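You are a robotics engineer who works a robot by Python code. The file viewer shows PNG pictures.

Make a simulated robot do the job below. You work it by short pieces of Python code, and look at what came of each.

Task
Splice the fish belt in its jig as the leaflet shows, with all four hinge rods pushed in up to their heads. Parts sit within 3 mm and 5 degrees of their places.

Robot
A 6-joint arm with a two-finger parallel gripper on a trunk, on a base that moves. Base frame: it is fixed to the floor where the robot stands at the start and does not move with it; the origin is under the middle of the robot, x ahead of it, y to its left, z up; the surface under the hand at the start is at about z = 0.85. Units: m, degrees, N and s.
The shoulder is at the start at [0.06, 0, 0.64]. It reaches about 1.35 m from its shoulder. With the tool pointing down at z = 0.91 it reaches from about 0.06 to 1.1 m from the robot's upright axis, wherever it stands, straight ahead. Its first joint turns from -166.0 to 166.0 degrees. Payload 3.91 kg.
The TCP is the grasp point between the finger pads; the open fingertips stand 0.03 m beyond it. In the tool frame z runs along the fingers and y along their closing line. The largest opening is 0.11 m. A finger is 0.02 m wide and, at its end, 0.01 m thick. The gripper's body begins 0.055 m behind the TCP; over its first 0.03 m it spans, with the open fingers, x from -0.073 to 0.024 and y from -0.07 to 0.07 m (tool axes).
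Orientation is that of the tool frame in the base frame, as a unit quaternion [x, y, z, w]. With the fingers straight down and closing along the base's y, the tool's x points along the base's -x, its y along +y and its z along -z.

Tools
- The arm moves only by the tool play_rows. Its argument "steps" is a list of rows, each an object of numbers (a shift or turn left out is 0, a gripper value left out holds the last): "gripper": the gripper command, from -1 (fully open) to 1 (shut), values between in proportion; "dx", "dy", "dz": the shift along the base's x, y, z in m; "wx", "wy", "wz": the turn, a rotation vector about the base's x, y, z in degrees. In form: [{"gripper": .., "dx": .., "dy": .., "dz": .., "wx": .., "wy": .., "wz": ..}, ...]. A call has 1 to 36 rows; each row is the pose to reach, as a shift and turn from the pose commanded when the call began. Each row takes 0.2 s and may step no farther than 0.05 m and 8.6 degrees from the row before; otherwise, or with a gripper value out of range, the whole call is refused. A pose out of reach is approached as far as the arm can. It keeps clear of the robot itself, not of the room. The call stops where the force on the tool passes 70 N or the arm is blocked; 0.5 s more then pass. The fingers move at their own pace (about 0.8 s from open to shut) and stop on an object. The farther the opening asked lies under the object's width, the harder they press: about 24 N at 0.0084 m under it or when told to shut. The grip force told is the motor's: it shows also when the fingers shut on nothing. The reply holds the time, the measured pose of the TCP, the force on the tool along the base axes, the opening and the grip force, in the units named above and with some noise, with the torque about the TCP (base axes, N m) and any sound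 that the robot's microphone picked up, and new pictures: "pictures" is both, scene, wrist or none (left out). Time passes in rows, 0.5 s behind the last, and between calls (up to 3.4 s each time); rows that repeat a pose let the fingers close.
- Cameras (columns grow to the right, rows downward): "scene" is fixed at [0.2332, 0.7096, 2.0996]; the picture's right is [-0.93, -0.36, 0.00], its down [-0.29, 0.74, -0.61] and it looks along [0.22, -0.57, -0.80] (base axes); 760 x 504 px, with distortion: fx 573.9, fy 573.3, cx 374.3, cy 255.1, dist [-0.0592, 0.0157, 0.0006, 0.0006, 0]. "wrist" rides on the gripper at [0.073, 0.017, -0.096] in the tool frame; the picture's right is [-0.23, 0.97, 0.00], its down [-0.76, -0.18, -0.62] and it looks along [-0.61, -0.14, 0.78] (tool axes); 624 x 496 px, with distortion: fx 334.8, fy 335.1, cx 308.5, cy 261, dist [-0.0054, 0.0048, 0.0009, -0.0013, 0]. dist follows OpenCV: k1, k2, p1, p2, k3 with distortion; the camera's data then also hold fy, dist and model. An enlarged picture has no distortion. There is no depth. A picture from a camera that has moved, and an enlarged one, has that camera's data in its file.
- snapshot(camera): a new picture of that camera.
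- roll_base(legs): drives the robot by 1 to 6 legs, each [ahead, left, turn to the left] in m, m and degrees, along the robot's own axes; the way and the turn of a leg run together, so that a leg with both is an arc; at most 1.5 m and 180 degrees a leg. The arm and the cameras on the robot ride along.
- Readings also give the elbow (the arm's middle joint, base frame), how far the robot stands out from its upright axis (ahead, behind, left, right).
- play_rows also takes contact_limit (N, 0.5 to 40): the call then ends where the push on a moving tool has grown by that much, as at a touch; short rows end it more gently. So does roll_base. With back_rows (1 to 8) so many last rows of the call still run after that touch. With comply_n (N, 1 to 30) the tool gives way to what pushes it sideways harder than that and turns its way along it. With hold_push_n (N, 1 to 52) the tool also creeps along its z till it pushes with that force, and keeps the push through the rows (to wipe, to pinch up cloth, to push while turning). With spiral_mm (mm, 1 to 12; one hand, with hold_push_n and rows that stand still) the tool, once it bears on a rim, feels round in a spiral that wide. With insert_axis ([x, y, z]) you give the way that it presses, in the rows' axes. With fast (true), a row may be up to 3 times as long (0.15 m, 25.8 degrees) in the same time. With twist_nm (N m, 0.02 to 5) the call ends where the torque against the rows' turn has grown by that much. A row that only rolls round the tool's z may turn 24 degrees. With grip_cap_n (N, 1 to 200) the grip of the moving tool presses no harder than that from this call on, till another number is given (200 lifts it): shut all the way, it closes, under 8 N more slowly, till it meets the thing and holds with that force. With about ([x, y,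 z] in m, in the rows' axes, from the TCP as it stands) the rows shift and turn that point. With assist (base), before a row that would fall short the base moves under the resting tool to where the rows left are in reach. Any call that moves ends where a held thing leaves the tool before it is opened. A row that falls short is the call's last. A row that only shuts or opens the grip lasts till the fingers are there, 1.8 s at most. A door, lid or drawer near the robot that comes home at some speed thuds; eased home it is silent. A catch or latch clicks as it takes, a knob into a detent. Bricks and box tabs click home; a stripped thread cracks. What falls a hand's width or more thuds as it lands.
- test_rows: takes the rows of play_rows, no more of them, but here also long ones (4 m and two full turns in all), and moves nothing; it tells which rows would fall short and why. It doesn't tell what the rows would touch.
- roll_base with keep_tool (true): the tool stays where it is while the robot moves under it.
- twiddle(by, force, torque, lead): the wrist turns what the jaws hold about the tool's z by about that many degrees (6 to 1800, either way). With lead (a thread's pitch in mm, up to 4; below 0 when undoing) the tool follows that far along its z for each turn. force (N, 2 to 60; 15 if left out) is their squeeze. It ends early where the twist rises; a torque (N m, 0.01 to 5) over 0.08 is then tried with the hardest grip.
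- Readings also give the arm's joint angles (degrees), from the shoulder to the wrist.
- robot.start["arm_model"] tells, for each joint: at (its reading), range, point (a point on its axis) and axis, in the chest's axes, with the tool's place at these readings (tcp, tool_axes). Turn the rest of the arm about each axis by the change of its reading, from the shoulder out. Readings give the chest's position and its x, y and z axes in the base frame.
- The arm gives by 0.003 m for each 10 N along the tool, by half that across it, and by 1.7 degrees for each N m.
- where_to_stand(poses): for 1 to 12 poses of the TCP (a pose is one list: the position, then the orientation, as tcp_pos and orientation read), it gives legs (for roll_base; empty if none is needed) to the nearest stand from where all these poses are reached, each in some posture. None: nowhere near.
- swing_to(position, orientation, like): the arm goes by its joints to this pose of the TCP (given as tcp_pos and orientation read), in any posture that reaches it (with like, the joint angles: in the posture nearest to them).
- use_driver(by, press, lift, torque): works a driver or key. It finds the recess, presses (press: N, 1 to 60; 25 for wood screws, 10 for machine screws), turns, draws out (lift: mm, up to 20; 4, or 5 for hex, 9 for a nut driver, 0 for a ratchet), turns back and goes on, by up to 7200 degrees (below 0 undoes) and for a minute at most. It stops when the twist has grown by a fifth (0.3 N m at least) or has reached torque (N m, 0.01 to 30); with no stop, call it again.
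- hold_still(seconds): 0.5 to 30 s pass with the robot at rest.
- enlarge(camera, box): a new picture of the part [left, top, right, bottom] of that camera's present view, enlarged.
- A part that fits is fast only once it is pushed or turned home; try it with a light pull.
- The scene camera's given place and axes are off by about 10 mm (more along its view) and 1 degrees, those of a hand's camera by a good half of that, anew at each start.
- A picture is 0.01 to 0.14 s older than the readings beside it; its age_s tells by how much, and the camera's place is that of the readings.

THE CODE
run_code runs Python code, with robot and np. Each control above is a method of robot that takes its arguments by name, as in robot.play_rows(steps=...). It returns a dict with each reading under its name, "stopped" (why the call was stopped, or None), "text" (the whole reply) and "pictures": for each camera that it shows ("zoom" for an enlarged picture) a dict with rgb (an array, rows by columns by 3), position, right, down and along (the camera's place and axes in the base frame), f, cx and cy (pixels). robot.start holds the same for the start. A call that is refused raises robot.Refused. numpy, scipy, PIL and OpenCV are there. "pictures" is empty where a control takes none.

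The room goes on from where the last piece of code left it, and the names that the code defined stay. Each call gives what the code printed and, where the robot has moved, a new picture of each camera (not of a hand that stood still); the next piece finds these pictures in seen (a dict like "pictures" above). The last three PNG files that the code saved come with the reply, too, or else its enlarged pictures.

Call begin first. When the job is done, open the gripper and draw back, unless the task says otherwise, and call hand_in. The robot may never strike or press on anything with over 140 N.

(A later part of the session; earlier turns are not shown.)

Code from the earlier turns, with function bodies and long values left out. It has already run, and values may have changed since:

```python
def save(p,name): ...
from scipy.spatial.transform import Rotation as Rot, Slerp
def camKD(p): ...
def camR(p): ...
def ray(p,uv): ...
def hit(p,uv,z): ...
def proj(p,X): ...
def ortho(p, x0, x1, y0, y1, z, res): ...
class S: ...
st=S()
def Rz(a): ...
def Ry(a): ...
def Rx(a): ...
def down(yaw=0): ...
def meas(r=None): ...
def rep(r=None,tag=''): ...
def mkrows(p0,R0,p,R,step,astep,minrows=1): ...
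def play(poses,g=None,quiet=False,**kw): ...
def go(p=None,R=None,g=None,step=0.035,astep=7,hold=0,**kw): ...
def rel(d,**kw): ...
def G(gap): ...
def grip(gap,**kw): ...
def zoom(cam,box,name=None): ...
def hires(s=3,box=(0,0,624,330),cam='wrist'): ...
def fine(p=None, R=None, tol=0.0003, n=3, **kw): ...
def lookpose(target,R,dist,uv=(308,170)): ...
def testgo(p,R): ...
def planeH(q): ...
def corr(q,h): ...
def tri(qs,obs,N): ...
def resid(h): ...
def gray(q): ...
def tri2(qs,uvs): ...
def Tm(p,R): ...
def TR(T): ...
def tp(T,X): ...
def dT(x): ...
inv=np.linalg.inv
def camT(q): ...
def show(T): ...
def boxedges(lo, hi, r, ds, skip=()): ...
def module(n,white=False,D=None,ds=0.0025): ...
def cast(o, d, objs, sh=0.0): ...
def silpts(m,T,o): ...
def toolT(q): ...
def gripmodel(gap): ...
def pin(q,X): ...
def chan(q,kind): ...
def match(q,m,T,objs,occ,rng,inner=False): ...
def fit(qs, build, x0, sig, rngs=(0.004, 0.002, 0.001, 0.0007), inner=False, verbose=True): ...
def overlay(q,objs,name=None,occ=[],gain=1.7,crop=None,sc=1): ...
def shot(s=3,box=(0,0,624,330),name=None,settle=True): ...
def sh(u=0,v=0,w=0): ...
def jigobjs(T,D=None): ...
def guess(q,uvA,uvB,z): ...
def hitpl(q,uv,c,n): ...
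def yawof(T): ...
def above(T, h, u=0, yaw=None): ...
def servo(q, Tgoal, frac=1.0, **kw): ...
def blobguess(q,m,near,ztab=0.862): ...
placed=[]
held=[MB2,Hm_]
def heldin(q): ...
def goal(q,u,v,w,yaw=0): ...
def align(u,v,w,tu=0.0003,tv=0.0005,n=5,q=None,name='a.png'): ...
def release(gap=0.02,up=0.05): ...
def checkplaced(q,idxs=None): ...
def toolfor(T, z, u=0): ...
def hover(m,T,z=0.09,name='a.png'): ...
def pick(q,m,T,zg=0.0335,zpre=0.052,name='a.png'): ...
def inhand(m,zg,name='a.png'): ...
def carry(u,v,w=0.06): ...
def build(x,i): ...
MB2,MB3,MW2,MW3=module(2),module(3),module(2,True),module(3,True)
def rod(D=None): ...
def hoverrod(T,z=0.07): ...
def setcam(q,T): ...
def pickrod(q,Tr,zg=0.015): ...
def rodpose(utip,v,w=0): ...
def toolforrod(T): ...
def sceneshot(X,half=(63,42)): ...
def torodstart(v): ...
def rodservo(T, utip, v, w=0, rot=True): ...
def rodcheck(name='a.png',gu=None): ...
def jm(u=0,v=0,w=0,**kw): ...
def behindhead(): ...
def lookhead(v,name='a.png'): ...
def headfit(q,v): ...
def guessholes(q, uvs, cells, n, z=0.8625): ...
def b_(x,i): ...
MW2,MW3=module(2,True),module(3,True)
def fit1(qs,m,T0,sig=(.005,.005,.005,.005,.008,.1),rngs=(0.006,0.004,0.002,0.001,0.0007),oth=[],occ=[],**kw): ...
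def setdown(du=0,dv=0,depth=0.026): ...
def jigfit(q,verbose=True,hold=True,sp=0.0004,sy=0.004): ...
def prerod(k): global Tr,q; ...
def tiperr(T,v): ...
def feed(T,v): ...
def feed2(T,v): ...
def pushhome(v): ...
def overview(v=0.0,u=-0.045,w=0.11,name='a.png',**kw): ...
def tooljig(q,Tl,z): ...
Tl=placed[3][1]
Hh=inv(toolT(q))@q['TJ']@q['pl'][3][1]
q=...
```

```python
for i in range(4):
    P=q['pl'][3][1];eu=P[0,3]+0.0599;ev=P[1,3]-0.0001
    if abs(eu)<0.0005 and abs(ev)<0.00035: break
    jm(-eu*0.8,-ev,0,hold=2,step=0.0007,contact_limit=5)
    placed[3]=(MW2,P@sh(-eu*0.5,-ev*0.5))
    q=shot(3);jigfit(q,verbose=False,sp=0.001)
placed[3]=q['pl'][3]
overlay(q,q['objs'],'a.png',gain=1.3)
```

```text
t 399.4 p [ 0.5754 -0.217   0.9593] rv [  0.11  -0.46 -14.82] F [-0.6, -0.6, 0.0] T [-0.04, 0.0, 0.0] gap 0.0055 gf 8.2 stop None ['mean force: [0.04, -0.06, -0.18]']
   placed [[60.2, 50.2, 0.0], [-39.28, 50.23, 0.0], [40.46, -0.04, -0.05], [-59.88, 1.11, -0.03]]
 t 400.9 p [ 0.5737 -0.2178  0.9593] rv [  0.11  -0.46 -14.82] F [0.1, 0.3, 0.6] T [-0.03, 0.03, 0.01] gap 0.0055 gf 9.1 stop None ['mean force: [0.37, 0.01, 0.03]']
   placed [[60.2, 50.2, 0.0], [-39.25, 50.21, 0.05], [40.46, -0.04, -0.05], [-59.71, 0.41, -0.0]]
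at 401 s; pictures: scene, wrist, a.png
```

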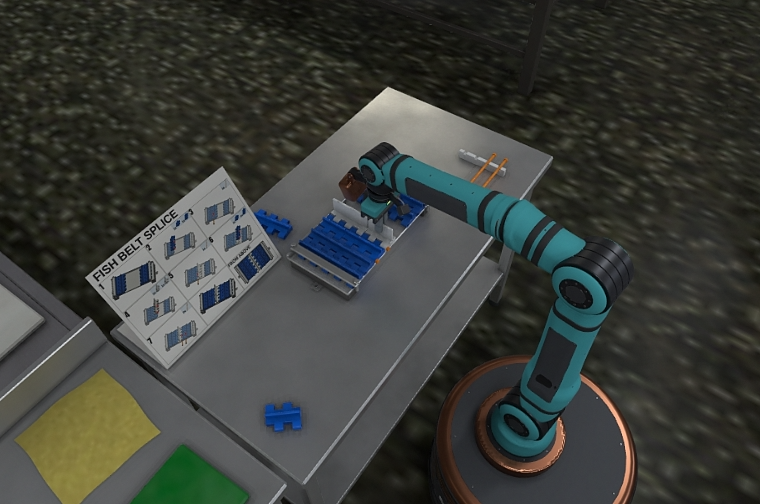

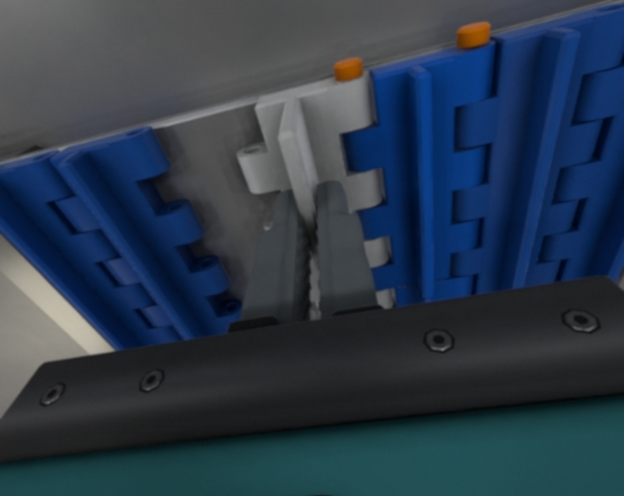

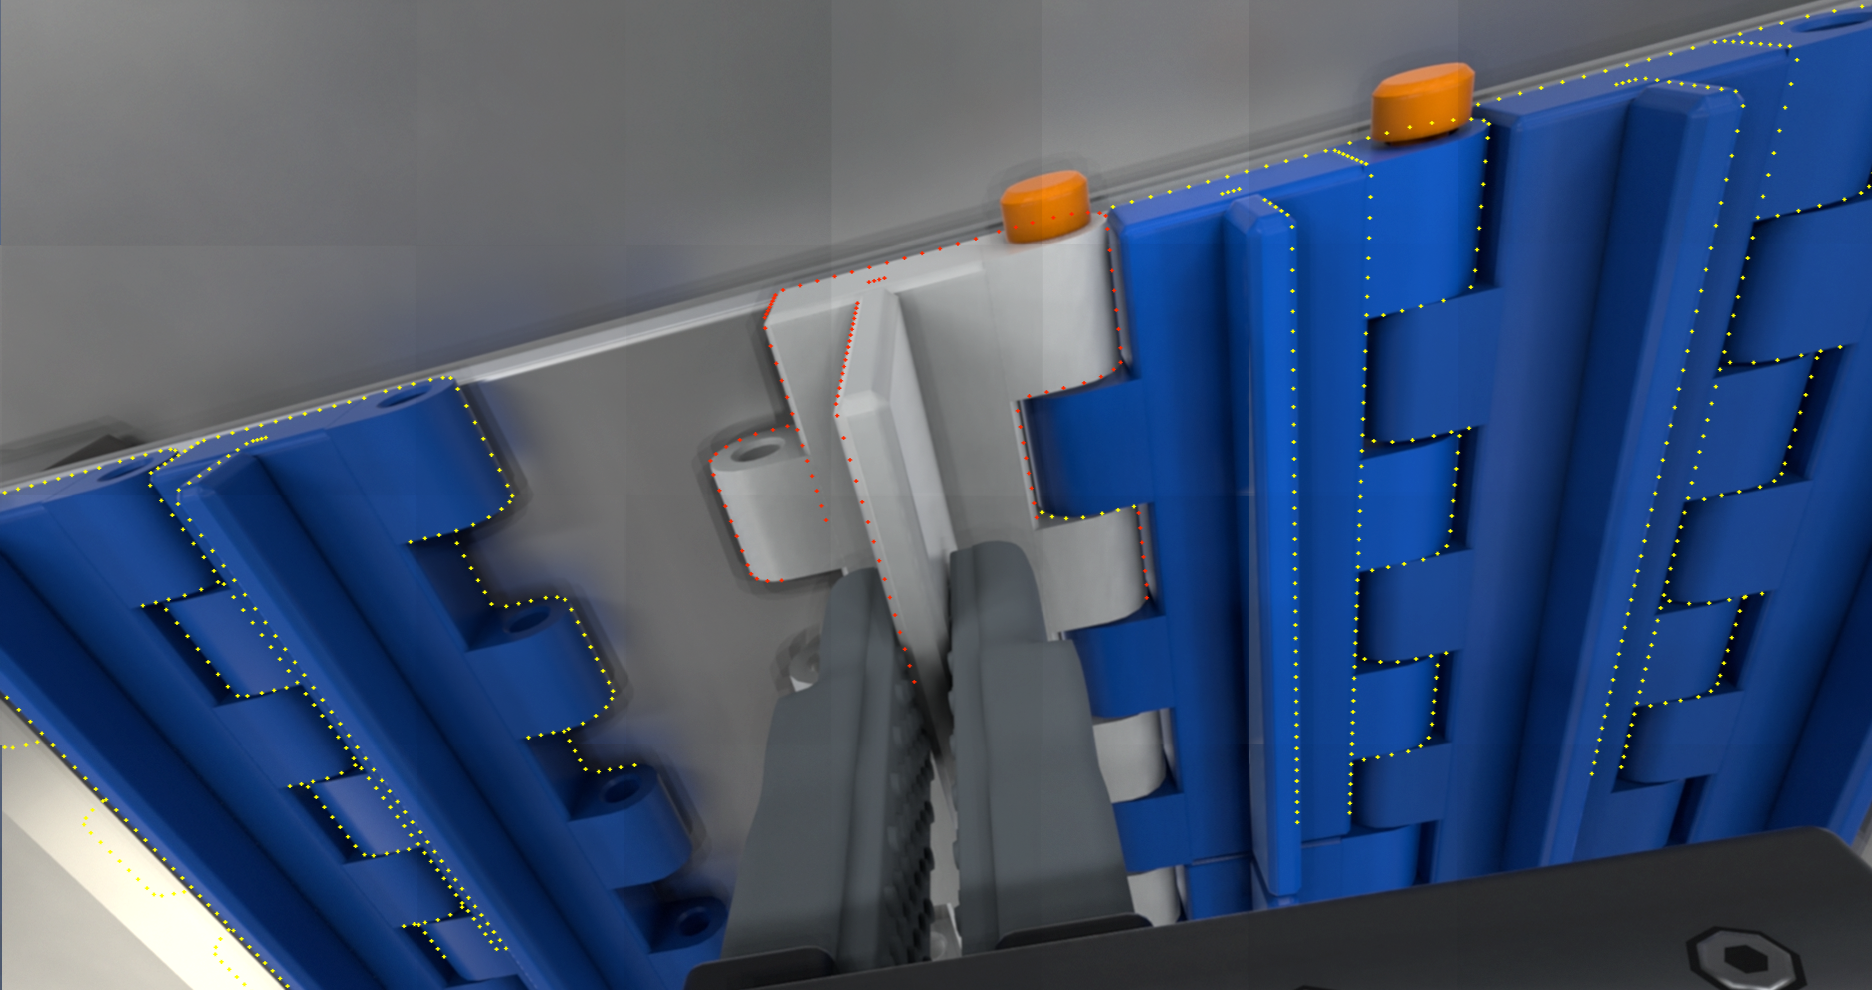

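```python
play([(st.p,st.R)]*4,g=G(0.022),grip_cap_n=200,quiet=True)
release(gap=0.022,up=0.07)
q=overview(-0.03,-0.04,0.13,name='b.png');placed[:]=q['pl']
go([st.p[0],st.p[1],1.06],quiet=True)
go([0.585,0.33,1.04],down(0),hold=2)
q=shot(3,name='a.png')
T0=blobguess(q,MB2,[0.605,0.329]);print(show(T0))
```

```text
t 405.8 p [ 0.5758 -0.2178  1.0295] rv [  0.34  -0.23 -14.82] F [0.6, 0.0, 0.3] T [0.03, -0.02, 0.0] gap 0.0215 gf 0.1 stop None []
fit n 384 med px 0.21 inl 0.98
jig [ 632.63 -232.77  902.05] mm, rpy [ -0.37   0.62 -14.62] sd [0.05 0.04 0.12] [0.05 0.05 0.03]
   placed [[59.9, 50.27, 0.02], [-39.1, 50.0, 0.0], [40.59, -0.05, -0.2], [-59.94, 0.23, 0.01]]
 t 413.4 p [0.5848 0.3293 1.0391] rv [-0.57  0.    0.  ] F [0.5, -1.2, -0.7] T [-0.04, -0.01, 0.01] gap 0.11 gf 0.0 stop None ['mean force: [0.16, 0.28, 0.2]']
rect 610.4415893554688 327.8797302246094 87.96078491210938 65.96195983886719 27.568561553955078
[610.44 327.88 862.  ] mm, rpy [ 0.    0.   27.57]
at 414 s; pictures: scene, wrist, b.png, a.png
```

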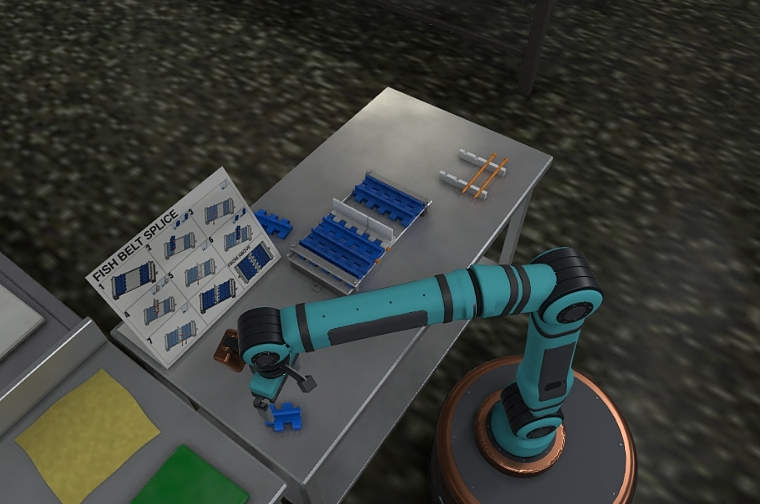

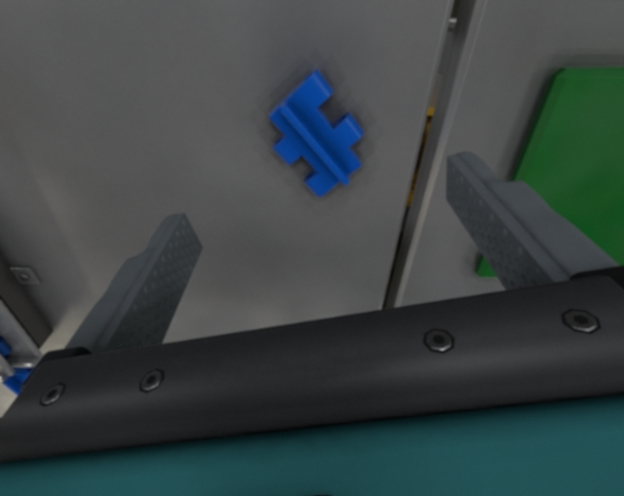

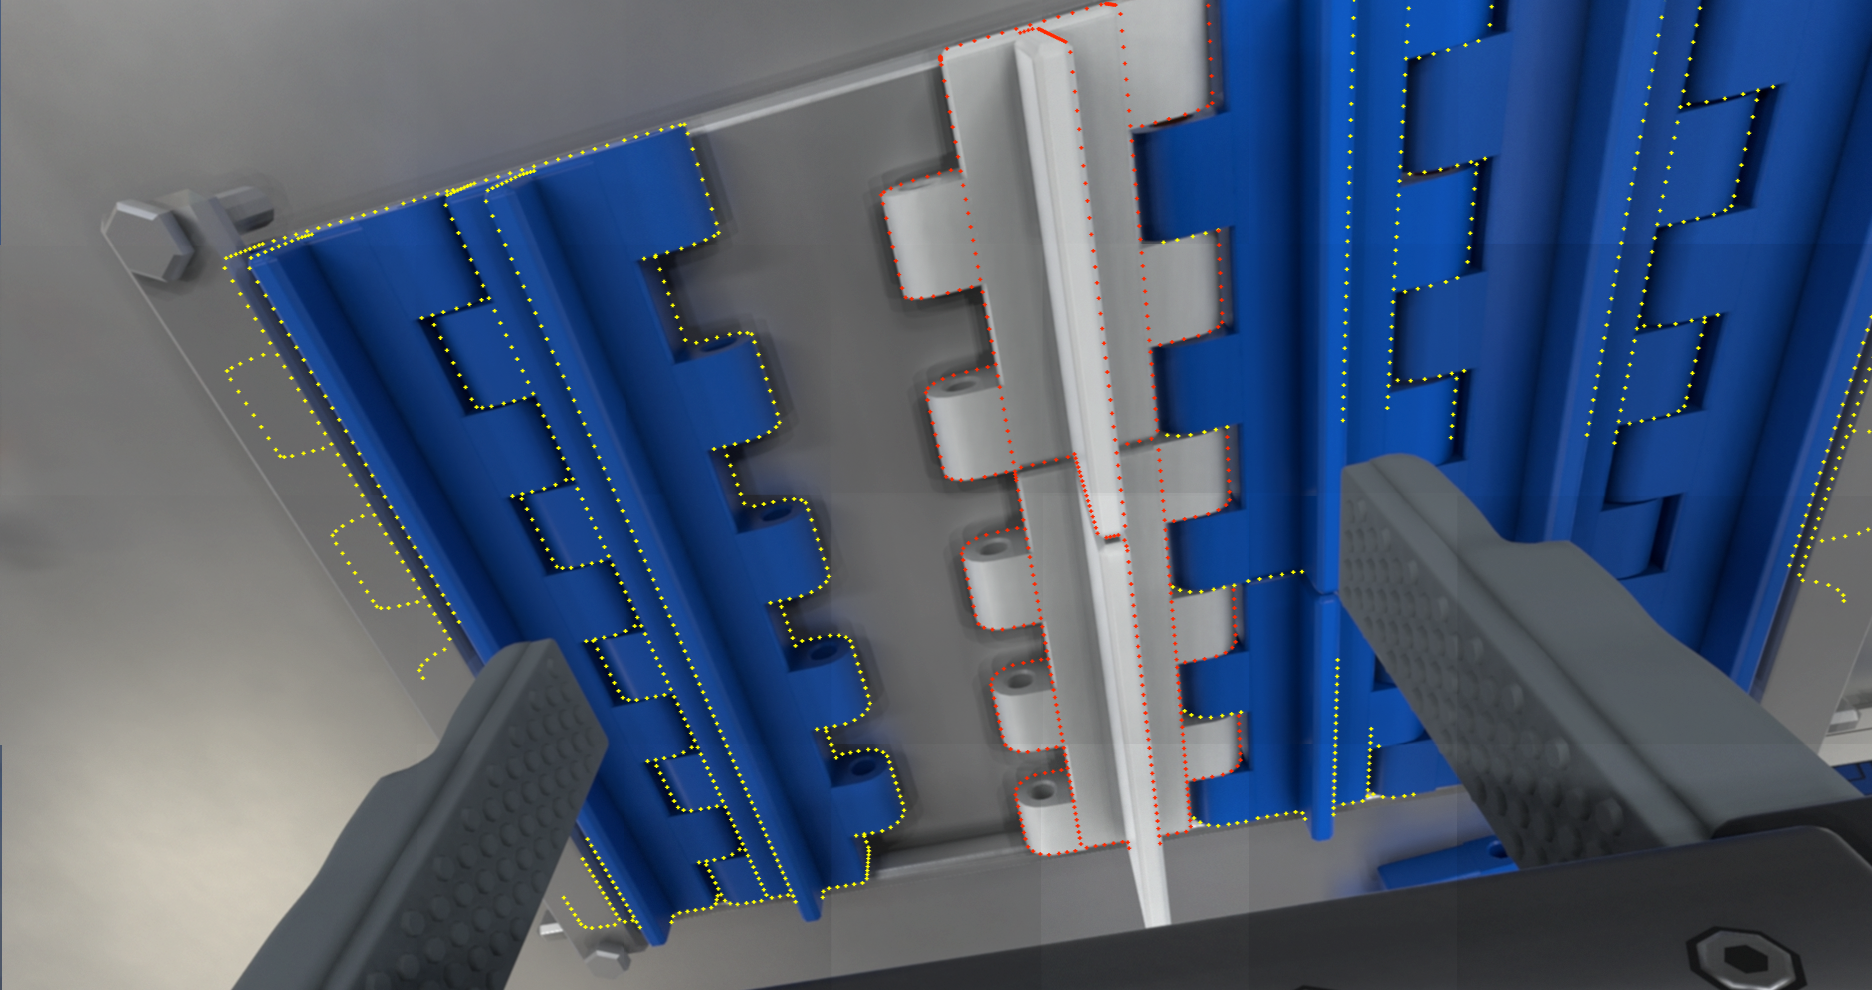

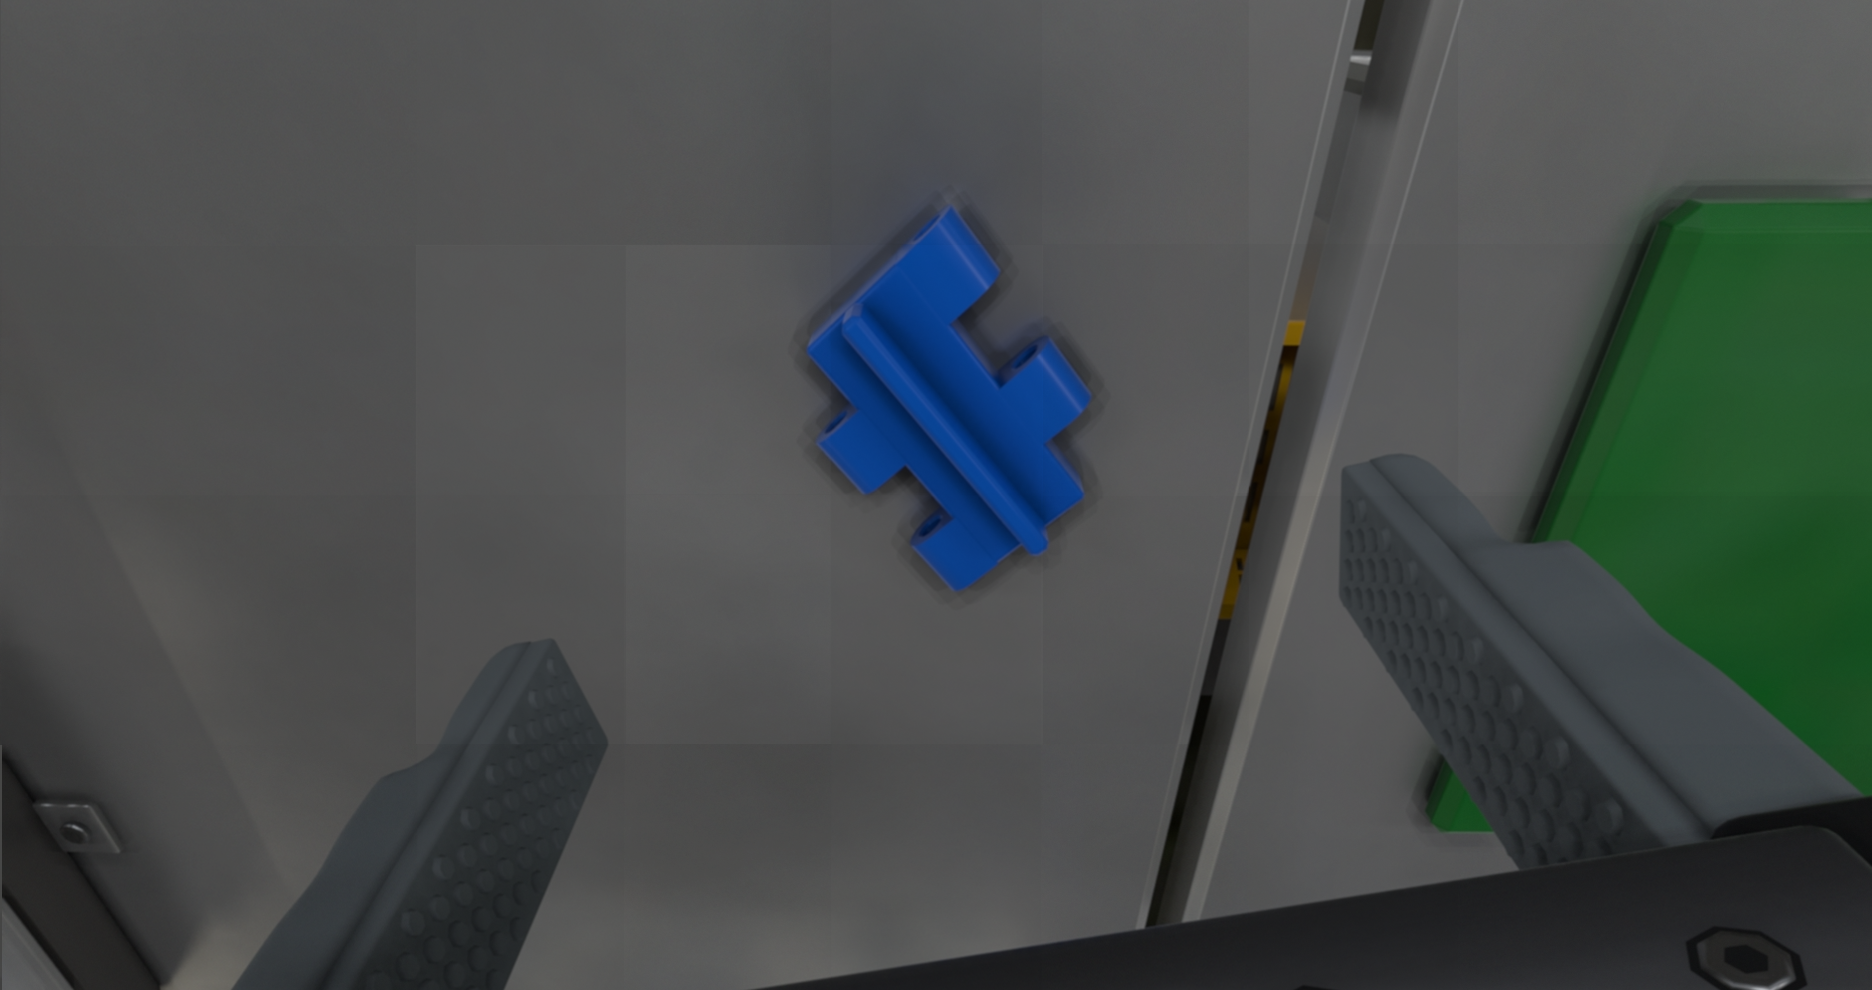

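```python
T_b3=fit1([q],MB2,T0)
q,T_b3=hover(MB2,T_b3,z=0.09,name='b.png')
q=pick(q,MB2,T_b3,zg=0.0345,zpre=0.054)
```

```text
fit n 156 med px 0.26 inl 0.93
[607.98 326.08 862.68] mm, rpy [ 0.03  0.38 27.61] sd [0.08 0.06 0.26] [0.16 0.21 0.07]
 t 417.2 p [0.608  0.3242 0.9515] rv [-0.23  0.   28.13] F [0.8, -0.2, 0.7] T [-0.03, 0.0, 0.0] gap 0.0238 gf 0.0 stop None ['mean force: [0.14, -0.08, -0.43]']
fit n 115 med px 0.29 inl 0.94
[607.94 327.5  862.41] mm, rpy [-0.1   0.38 27.59] sd [0.05 0.03 0.14] [0.15 0.18 0.07]
module in tool [-0.63  3.14 89.26] mm, rpy [-179.58   -0.25 -179.64]
fit n 88 med px 0.31 inl 0.93
[609.19 329.03 862.9 ] mm, rpy [-0.03  0.33 27.57] sd [0.04 0.04 0.12] [0.16 0.18 0.07]
module in tool [ 0.73  1.96 54.85] mm, rpy [179.95  -0.14 179.91]
 t 423.2 p [0.6084 0.325  0.8977] rv [ 0.23 -0.46 27.54] F [-0.3, 0.2, 0.2] T [0.0, 0.01, 0.01] gap 0.0054 gf 24.6 stop None ['mean force: [-0.07, 0.24, -0.06]']
 t 426.0 p [0.6086 0.3258 0.9674] rv [ 0.23 -0.23 27.43] F [0.3, -0.6, -0.2] T [-0.03, 0.0, -0.01] gap 0.0054 gf 24.2 stop None ['mean force: [-0.14, -0.05, -0.06]']
fit n 74 med px 0.16 inl 0.89
[609.75 326.87 932.29] mm, rpy [-0.31  0.45 27.65] sd [0.03 0.02 0.12] [0.14 0.22 0.05]
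module in tool [-1.15  1.44 34.53] mm, rpy [179.83  -0.67 179.85]
at 427 s; pictures: scene, wrist, b.png, a.png
```

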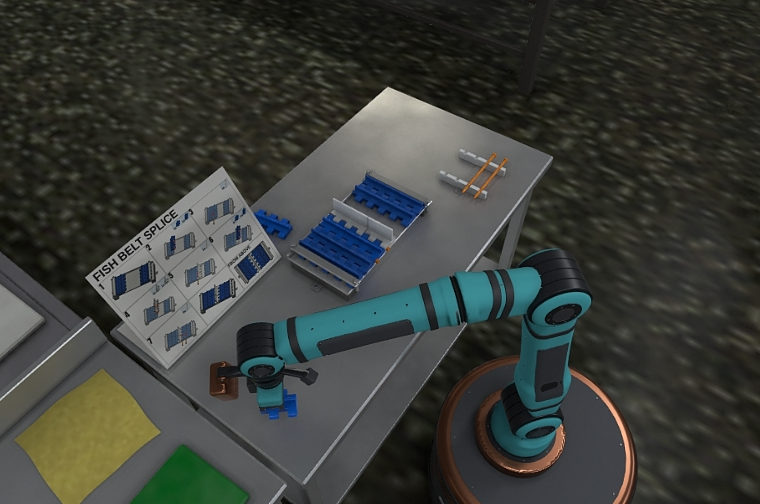

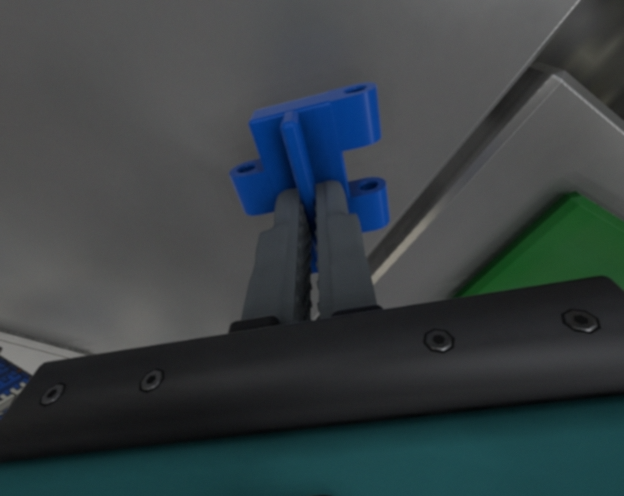

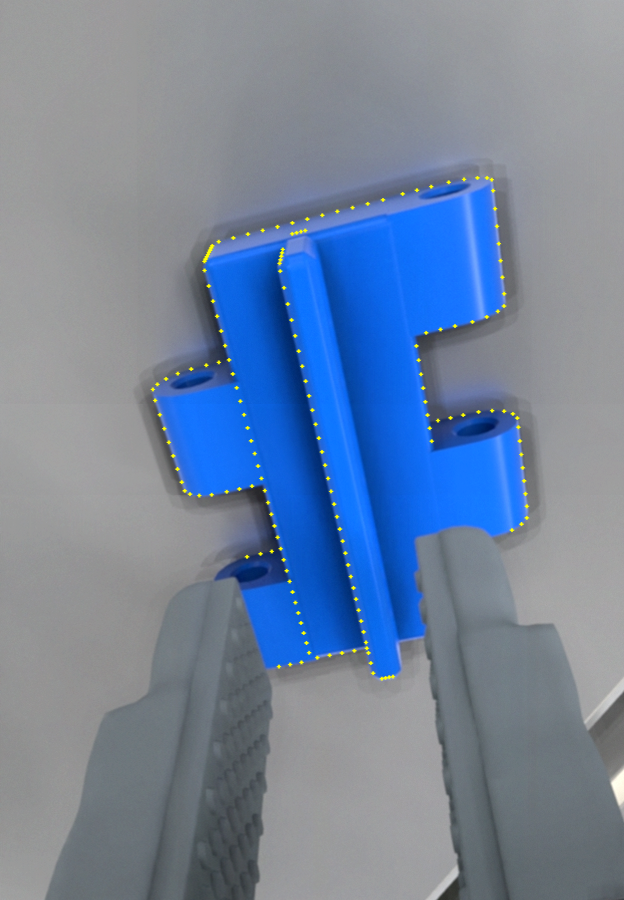

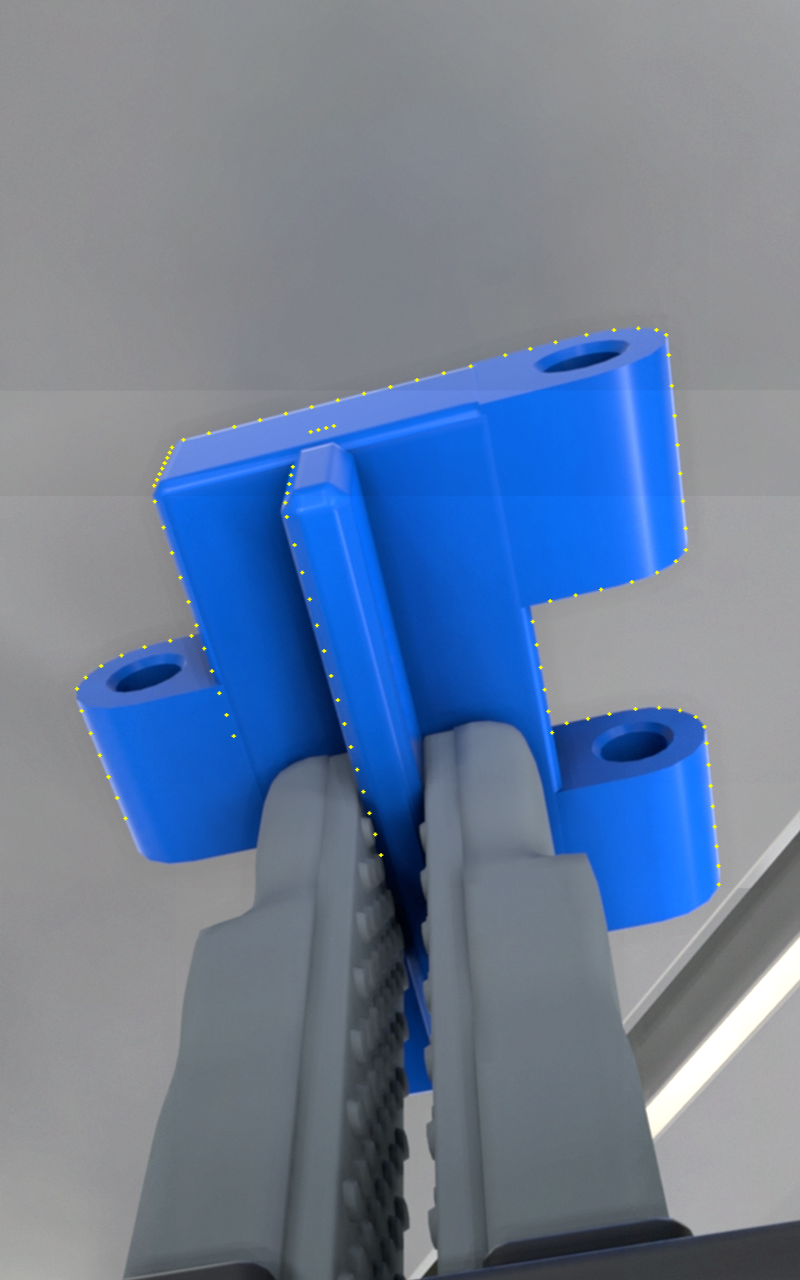

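```python
placed[0]=(MB2,sh(0.0602,0.0502,0))
q=carry(0.06,-0.05,w=0.07)
servo(q,goal(q,0.06,-0.05,0.0205),step=0.004,contact_limit=4)
q=align(0.06005,-0.0501,0.0205,tu=0.0003,tv=0.0004,n=5)
```

```text
t 434.1 p [ 0.6773 -0.297   1.0066] rv [ -0.11  -0.34 -14.36] F [-0.3, -0.6, -0.9] T [-0.02, 0.03, -0.01] gap 0.0054 gf 23.8 stop None ['mean force: [-0.3, -0.13, -0.79]']
fit n 179 med px 0.34 inl 0.92
jig [ 633.22 -232.6   903.91] mm, rpy [ -0.2    0.46 -14.63] sd [0.05 0.06 0.13] [0.05 0.07 0.02]
   placed [[60.17, 50.08, -0.04], [-39.1, 50.0, 0.0], [40.78, -0.19, -0.35], [-59.94, 0.23, 0.01]]
held in jig [ 60.08 -49.76  69.47] mm, rpy [-0.23 -0.27  0.4 ]
 t 437.8 p [ 0.6783 -0.298   0.9585] rv [ -0.23  -0.46 -14.82] F [-0.3, 0.2, -0.7] T [0.03, 0.0, 0.01] gap 0.0054 gf 24.1 stop None ['mean force: [0.4, 0.03, -0.84]']
   placed [[60.2, 50.25, -0.04], [-39.1, 50.0, 0.0], [40.71, -0.13, -0.37], [-59.94, 0.23, 0.01]]
held in jig [ 60.35 -50.04  20.35] mm, rpy [-0.14 -0.05 -0.07]
at 438 s; pictures: scene, wrist, a.png
```

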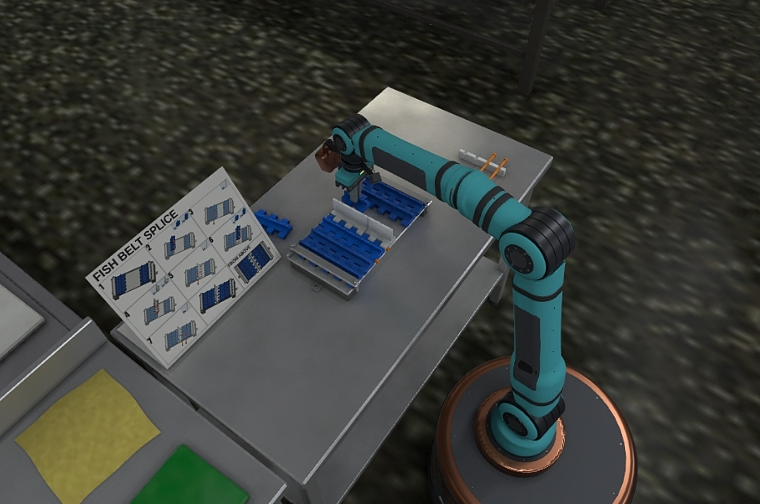

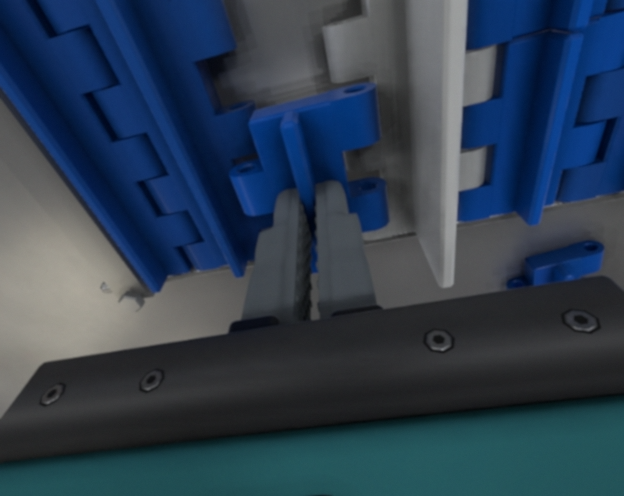

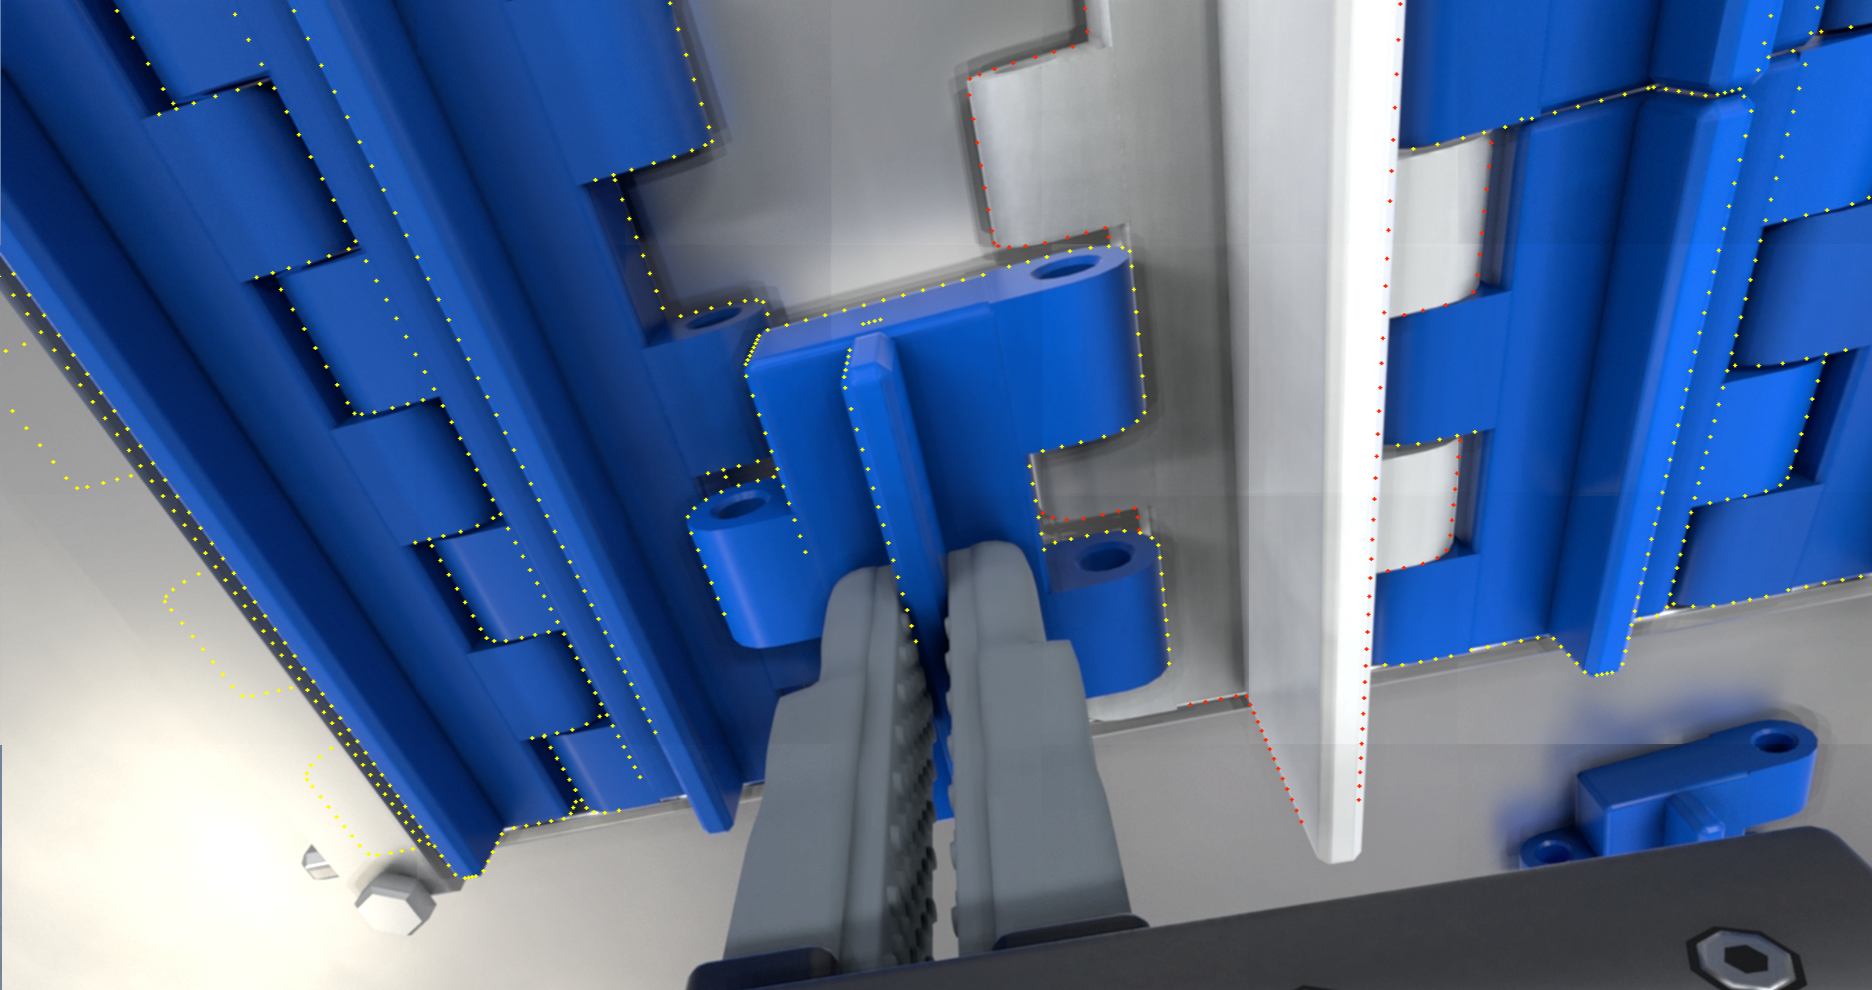

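```python
q,T=setdown(-0.0002,0.0,depth=0.025)
```

```text
t 442.9 p [ 0.6782 -0.2964  0.9373] rv [  0.23  -0.34 -14.7 ] F [0.1, 0.1, -0.6] T [0.01, 0.0, 0.02] gap 0.0054 gf 24.3 stop stopped in row 15: the force on the tool changed by as much as was asked; the commanded pose now lies on the row's line, as far along as the tool got []
fit n 102 med px 0.32 inl 0.93
jig [ 632.71 -232.3   903.15] mm, rpy [ -0.28   0.47 -14.61] sd [0.08 0.07 0.13] [0.04 0.06 0.03]
   placed [[60.18, 50.22, -0.01], [-39.1, 50.0, 0.0], [40.01, 0.57, -0.17], [-59.94, 0.23, 0.01]]
held in jig [ 59.18 -48.69  -0.05] mm, rpy [ 0.1  -0.01 -0.03]
 t 443.4 p [ 0.6773 -0.2955  0.9375] rv [  0.11  -0.34 -14.7 ] F [0.1, 0.6, 0.1] T [-0.04, -0.04, 0.01] gap 0.0054 gf 24.3 stop None ['mean force: [0.17, 0.02, -0.39]']
at 443 s; pictures: scene, wrist, a.png
```

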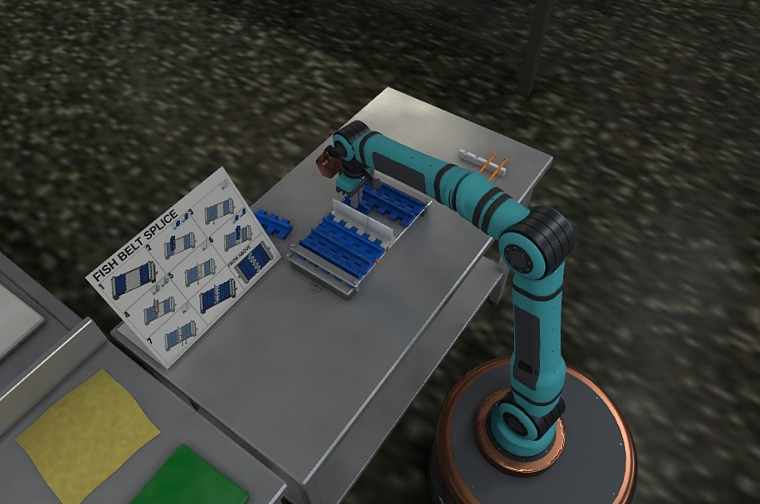

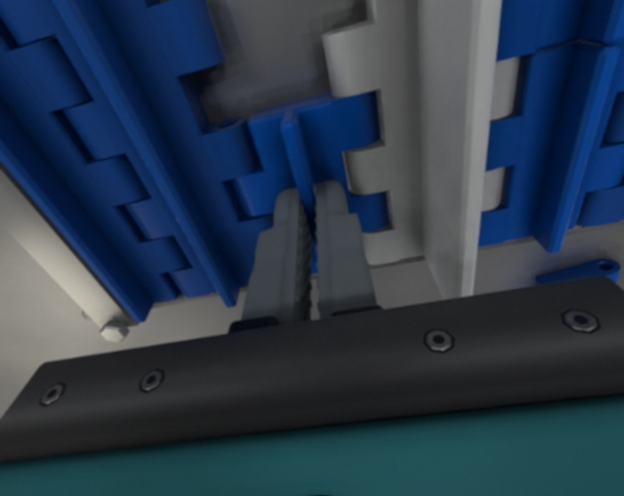

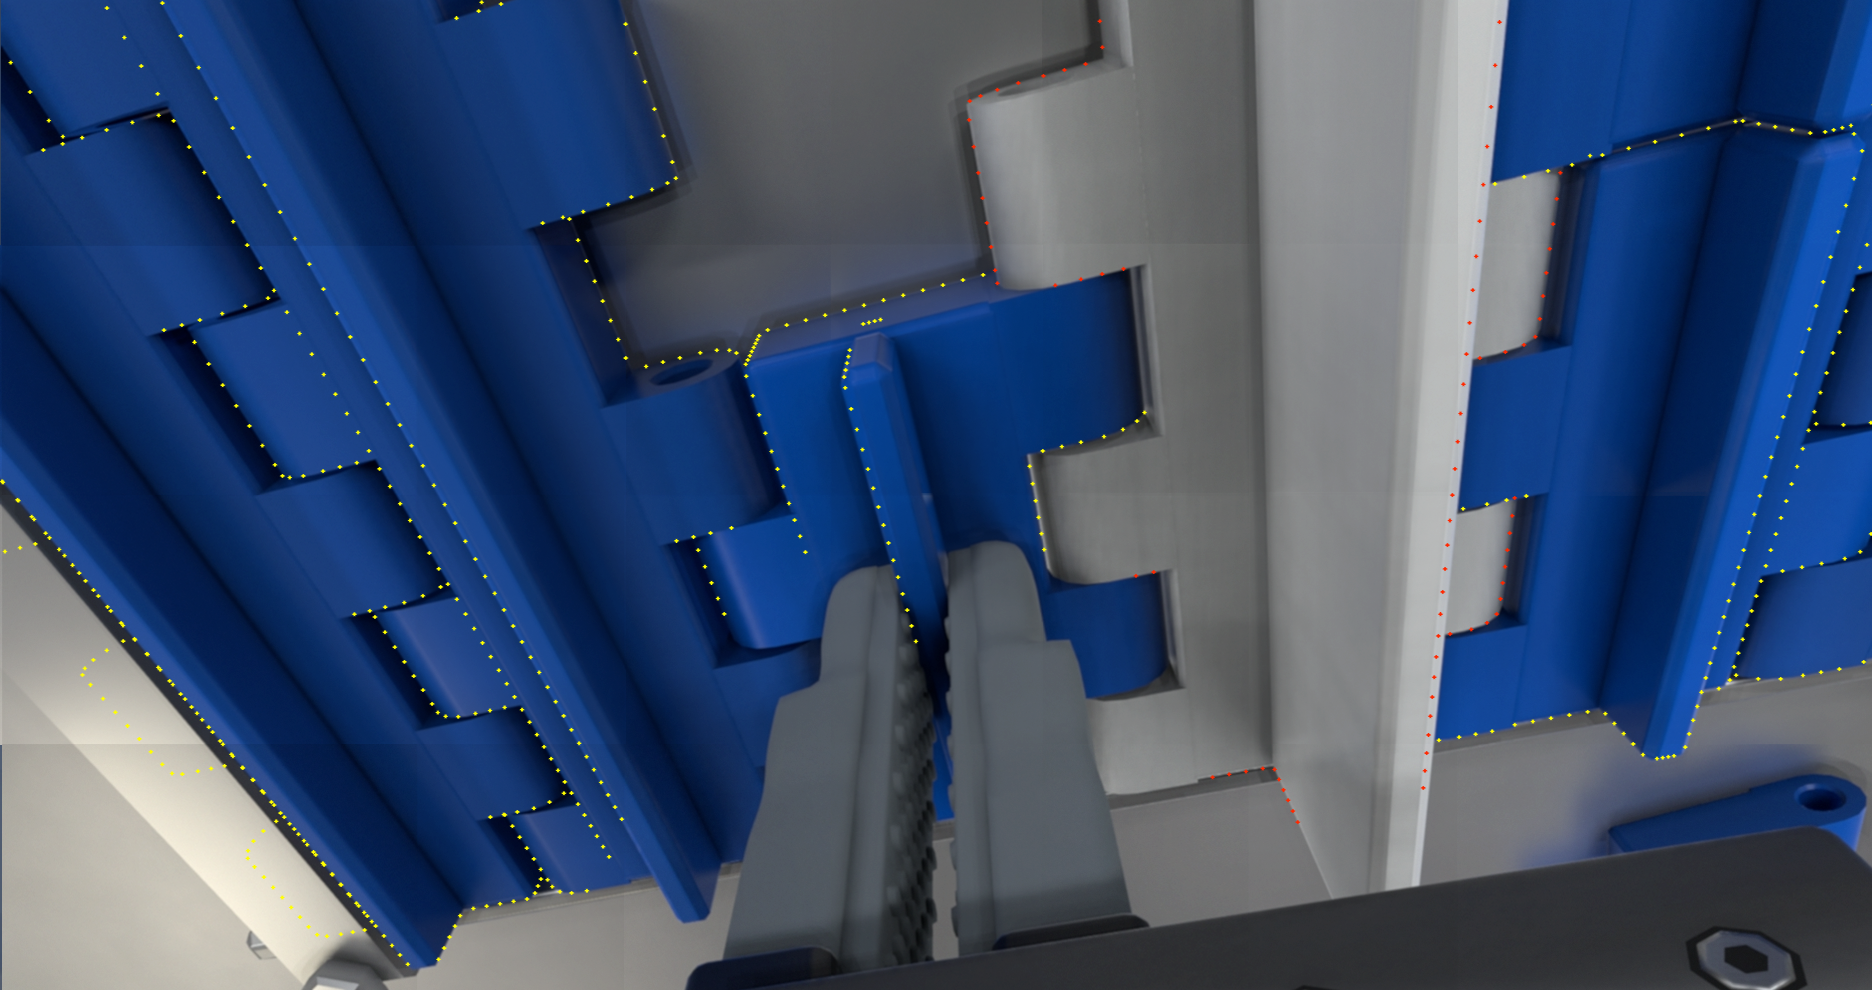

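```python
def nudge(q,u,v,tu=0.0003,tv=0.0005,n=5):
    for i in range(n):
        placed[:]=q['pl']
        T=inv(q['TJ'])@camT(q)@held[1];eu,ev=T[0,3]-u,T[1,3]-v
        if abs(eu)<tu and abs(ev)<tv: break
        jm(-eu*0.8 if abs(eu)>tu*.6 else 0,-ev*0.7 if abs(ev)>tv*.6 else 0,0.0003 if i==0 else 0,hold=2,step=0.0007,contact_limit=5)
        q=shot(3);jigfit(q,verbose=False,sp=0.0006);heldin(q)
    placed[:]=q['pl'];overlay(q,q['objs'],'a.png',gain=1.3)
    return q
q=nudge(q,0.0603,-0.0499)
```

```text
t 444.4 p [ 0.6758 -0.2963  0.9376] rv [  0.23  -0.34 -14.7 ] F [-1.1, 0.4, -0.6] T [-0.03, 0.03, 0.04] gap 0.0054 gf 24.1 stop None ['mean force: [0.13, 0.08, -0.48]']
   placed [[60.15, 50.43, 0.01], [-39.1, 50.0, 0.0], [39.86, 0.66, -0.13], [-59.94, 0.23, 0.01]]
held in jig [ 59.38 -49.81   0.43] mm, rpy [0.17 0.03 0.  ]
 t 445.8 p [ 0.6789 -0.2965  0.937 ] rv [  0.11  -0.34 -14.7 ] F [0.2, 0.2, -0.4] T [-0.02, 0.0, -0.01] gap 0.0054 gf 24.1 stop None ['mean force: [0.68, -0.19, -0.65]']
   placed [[60.13, 50.47, 0.02], [-39.1, 50.0, 0.0], [39.82, 0.64, -0.11], [-59.94, 0.23, 0.01]]
held in jig [ 60.44 -49.56   0.16] mm, rpy [0.17 0.03 0.02]
at 446 s; pictures: scene, wrist, a.png
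```

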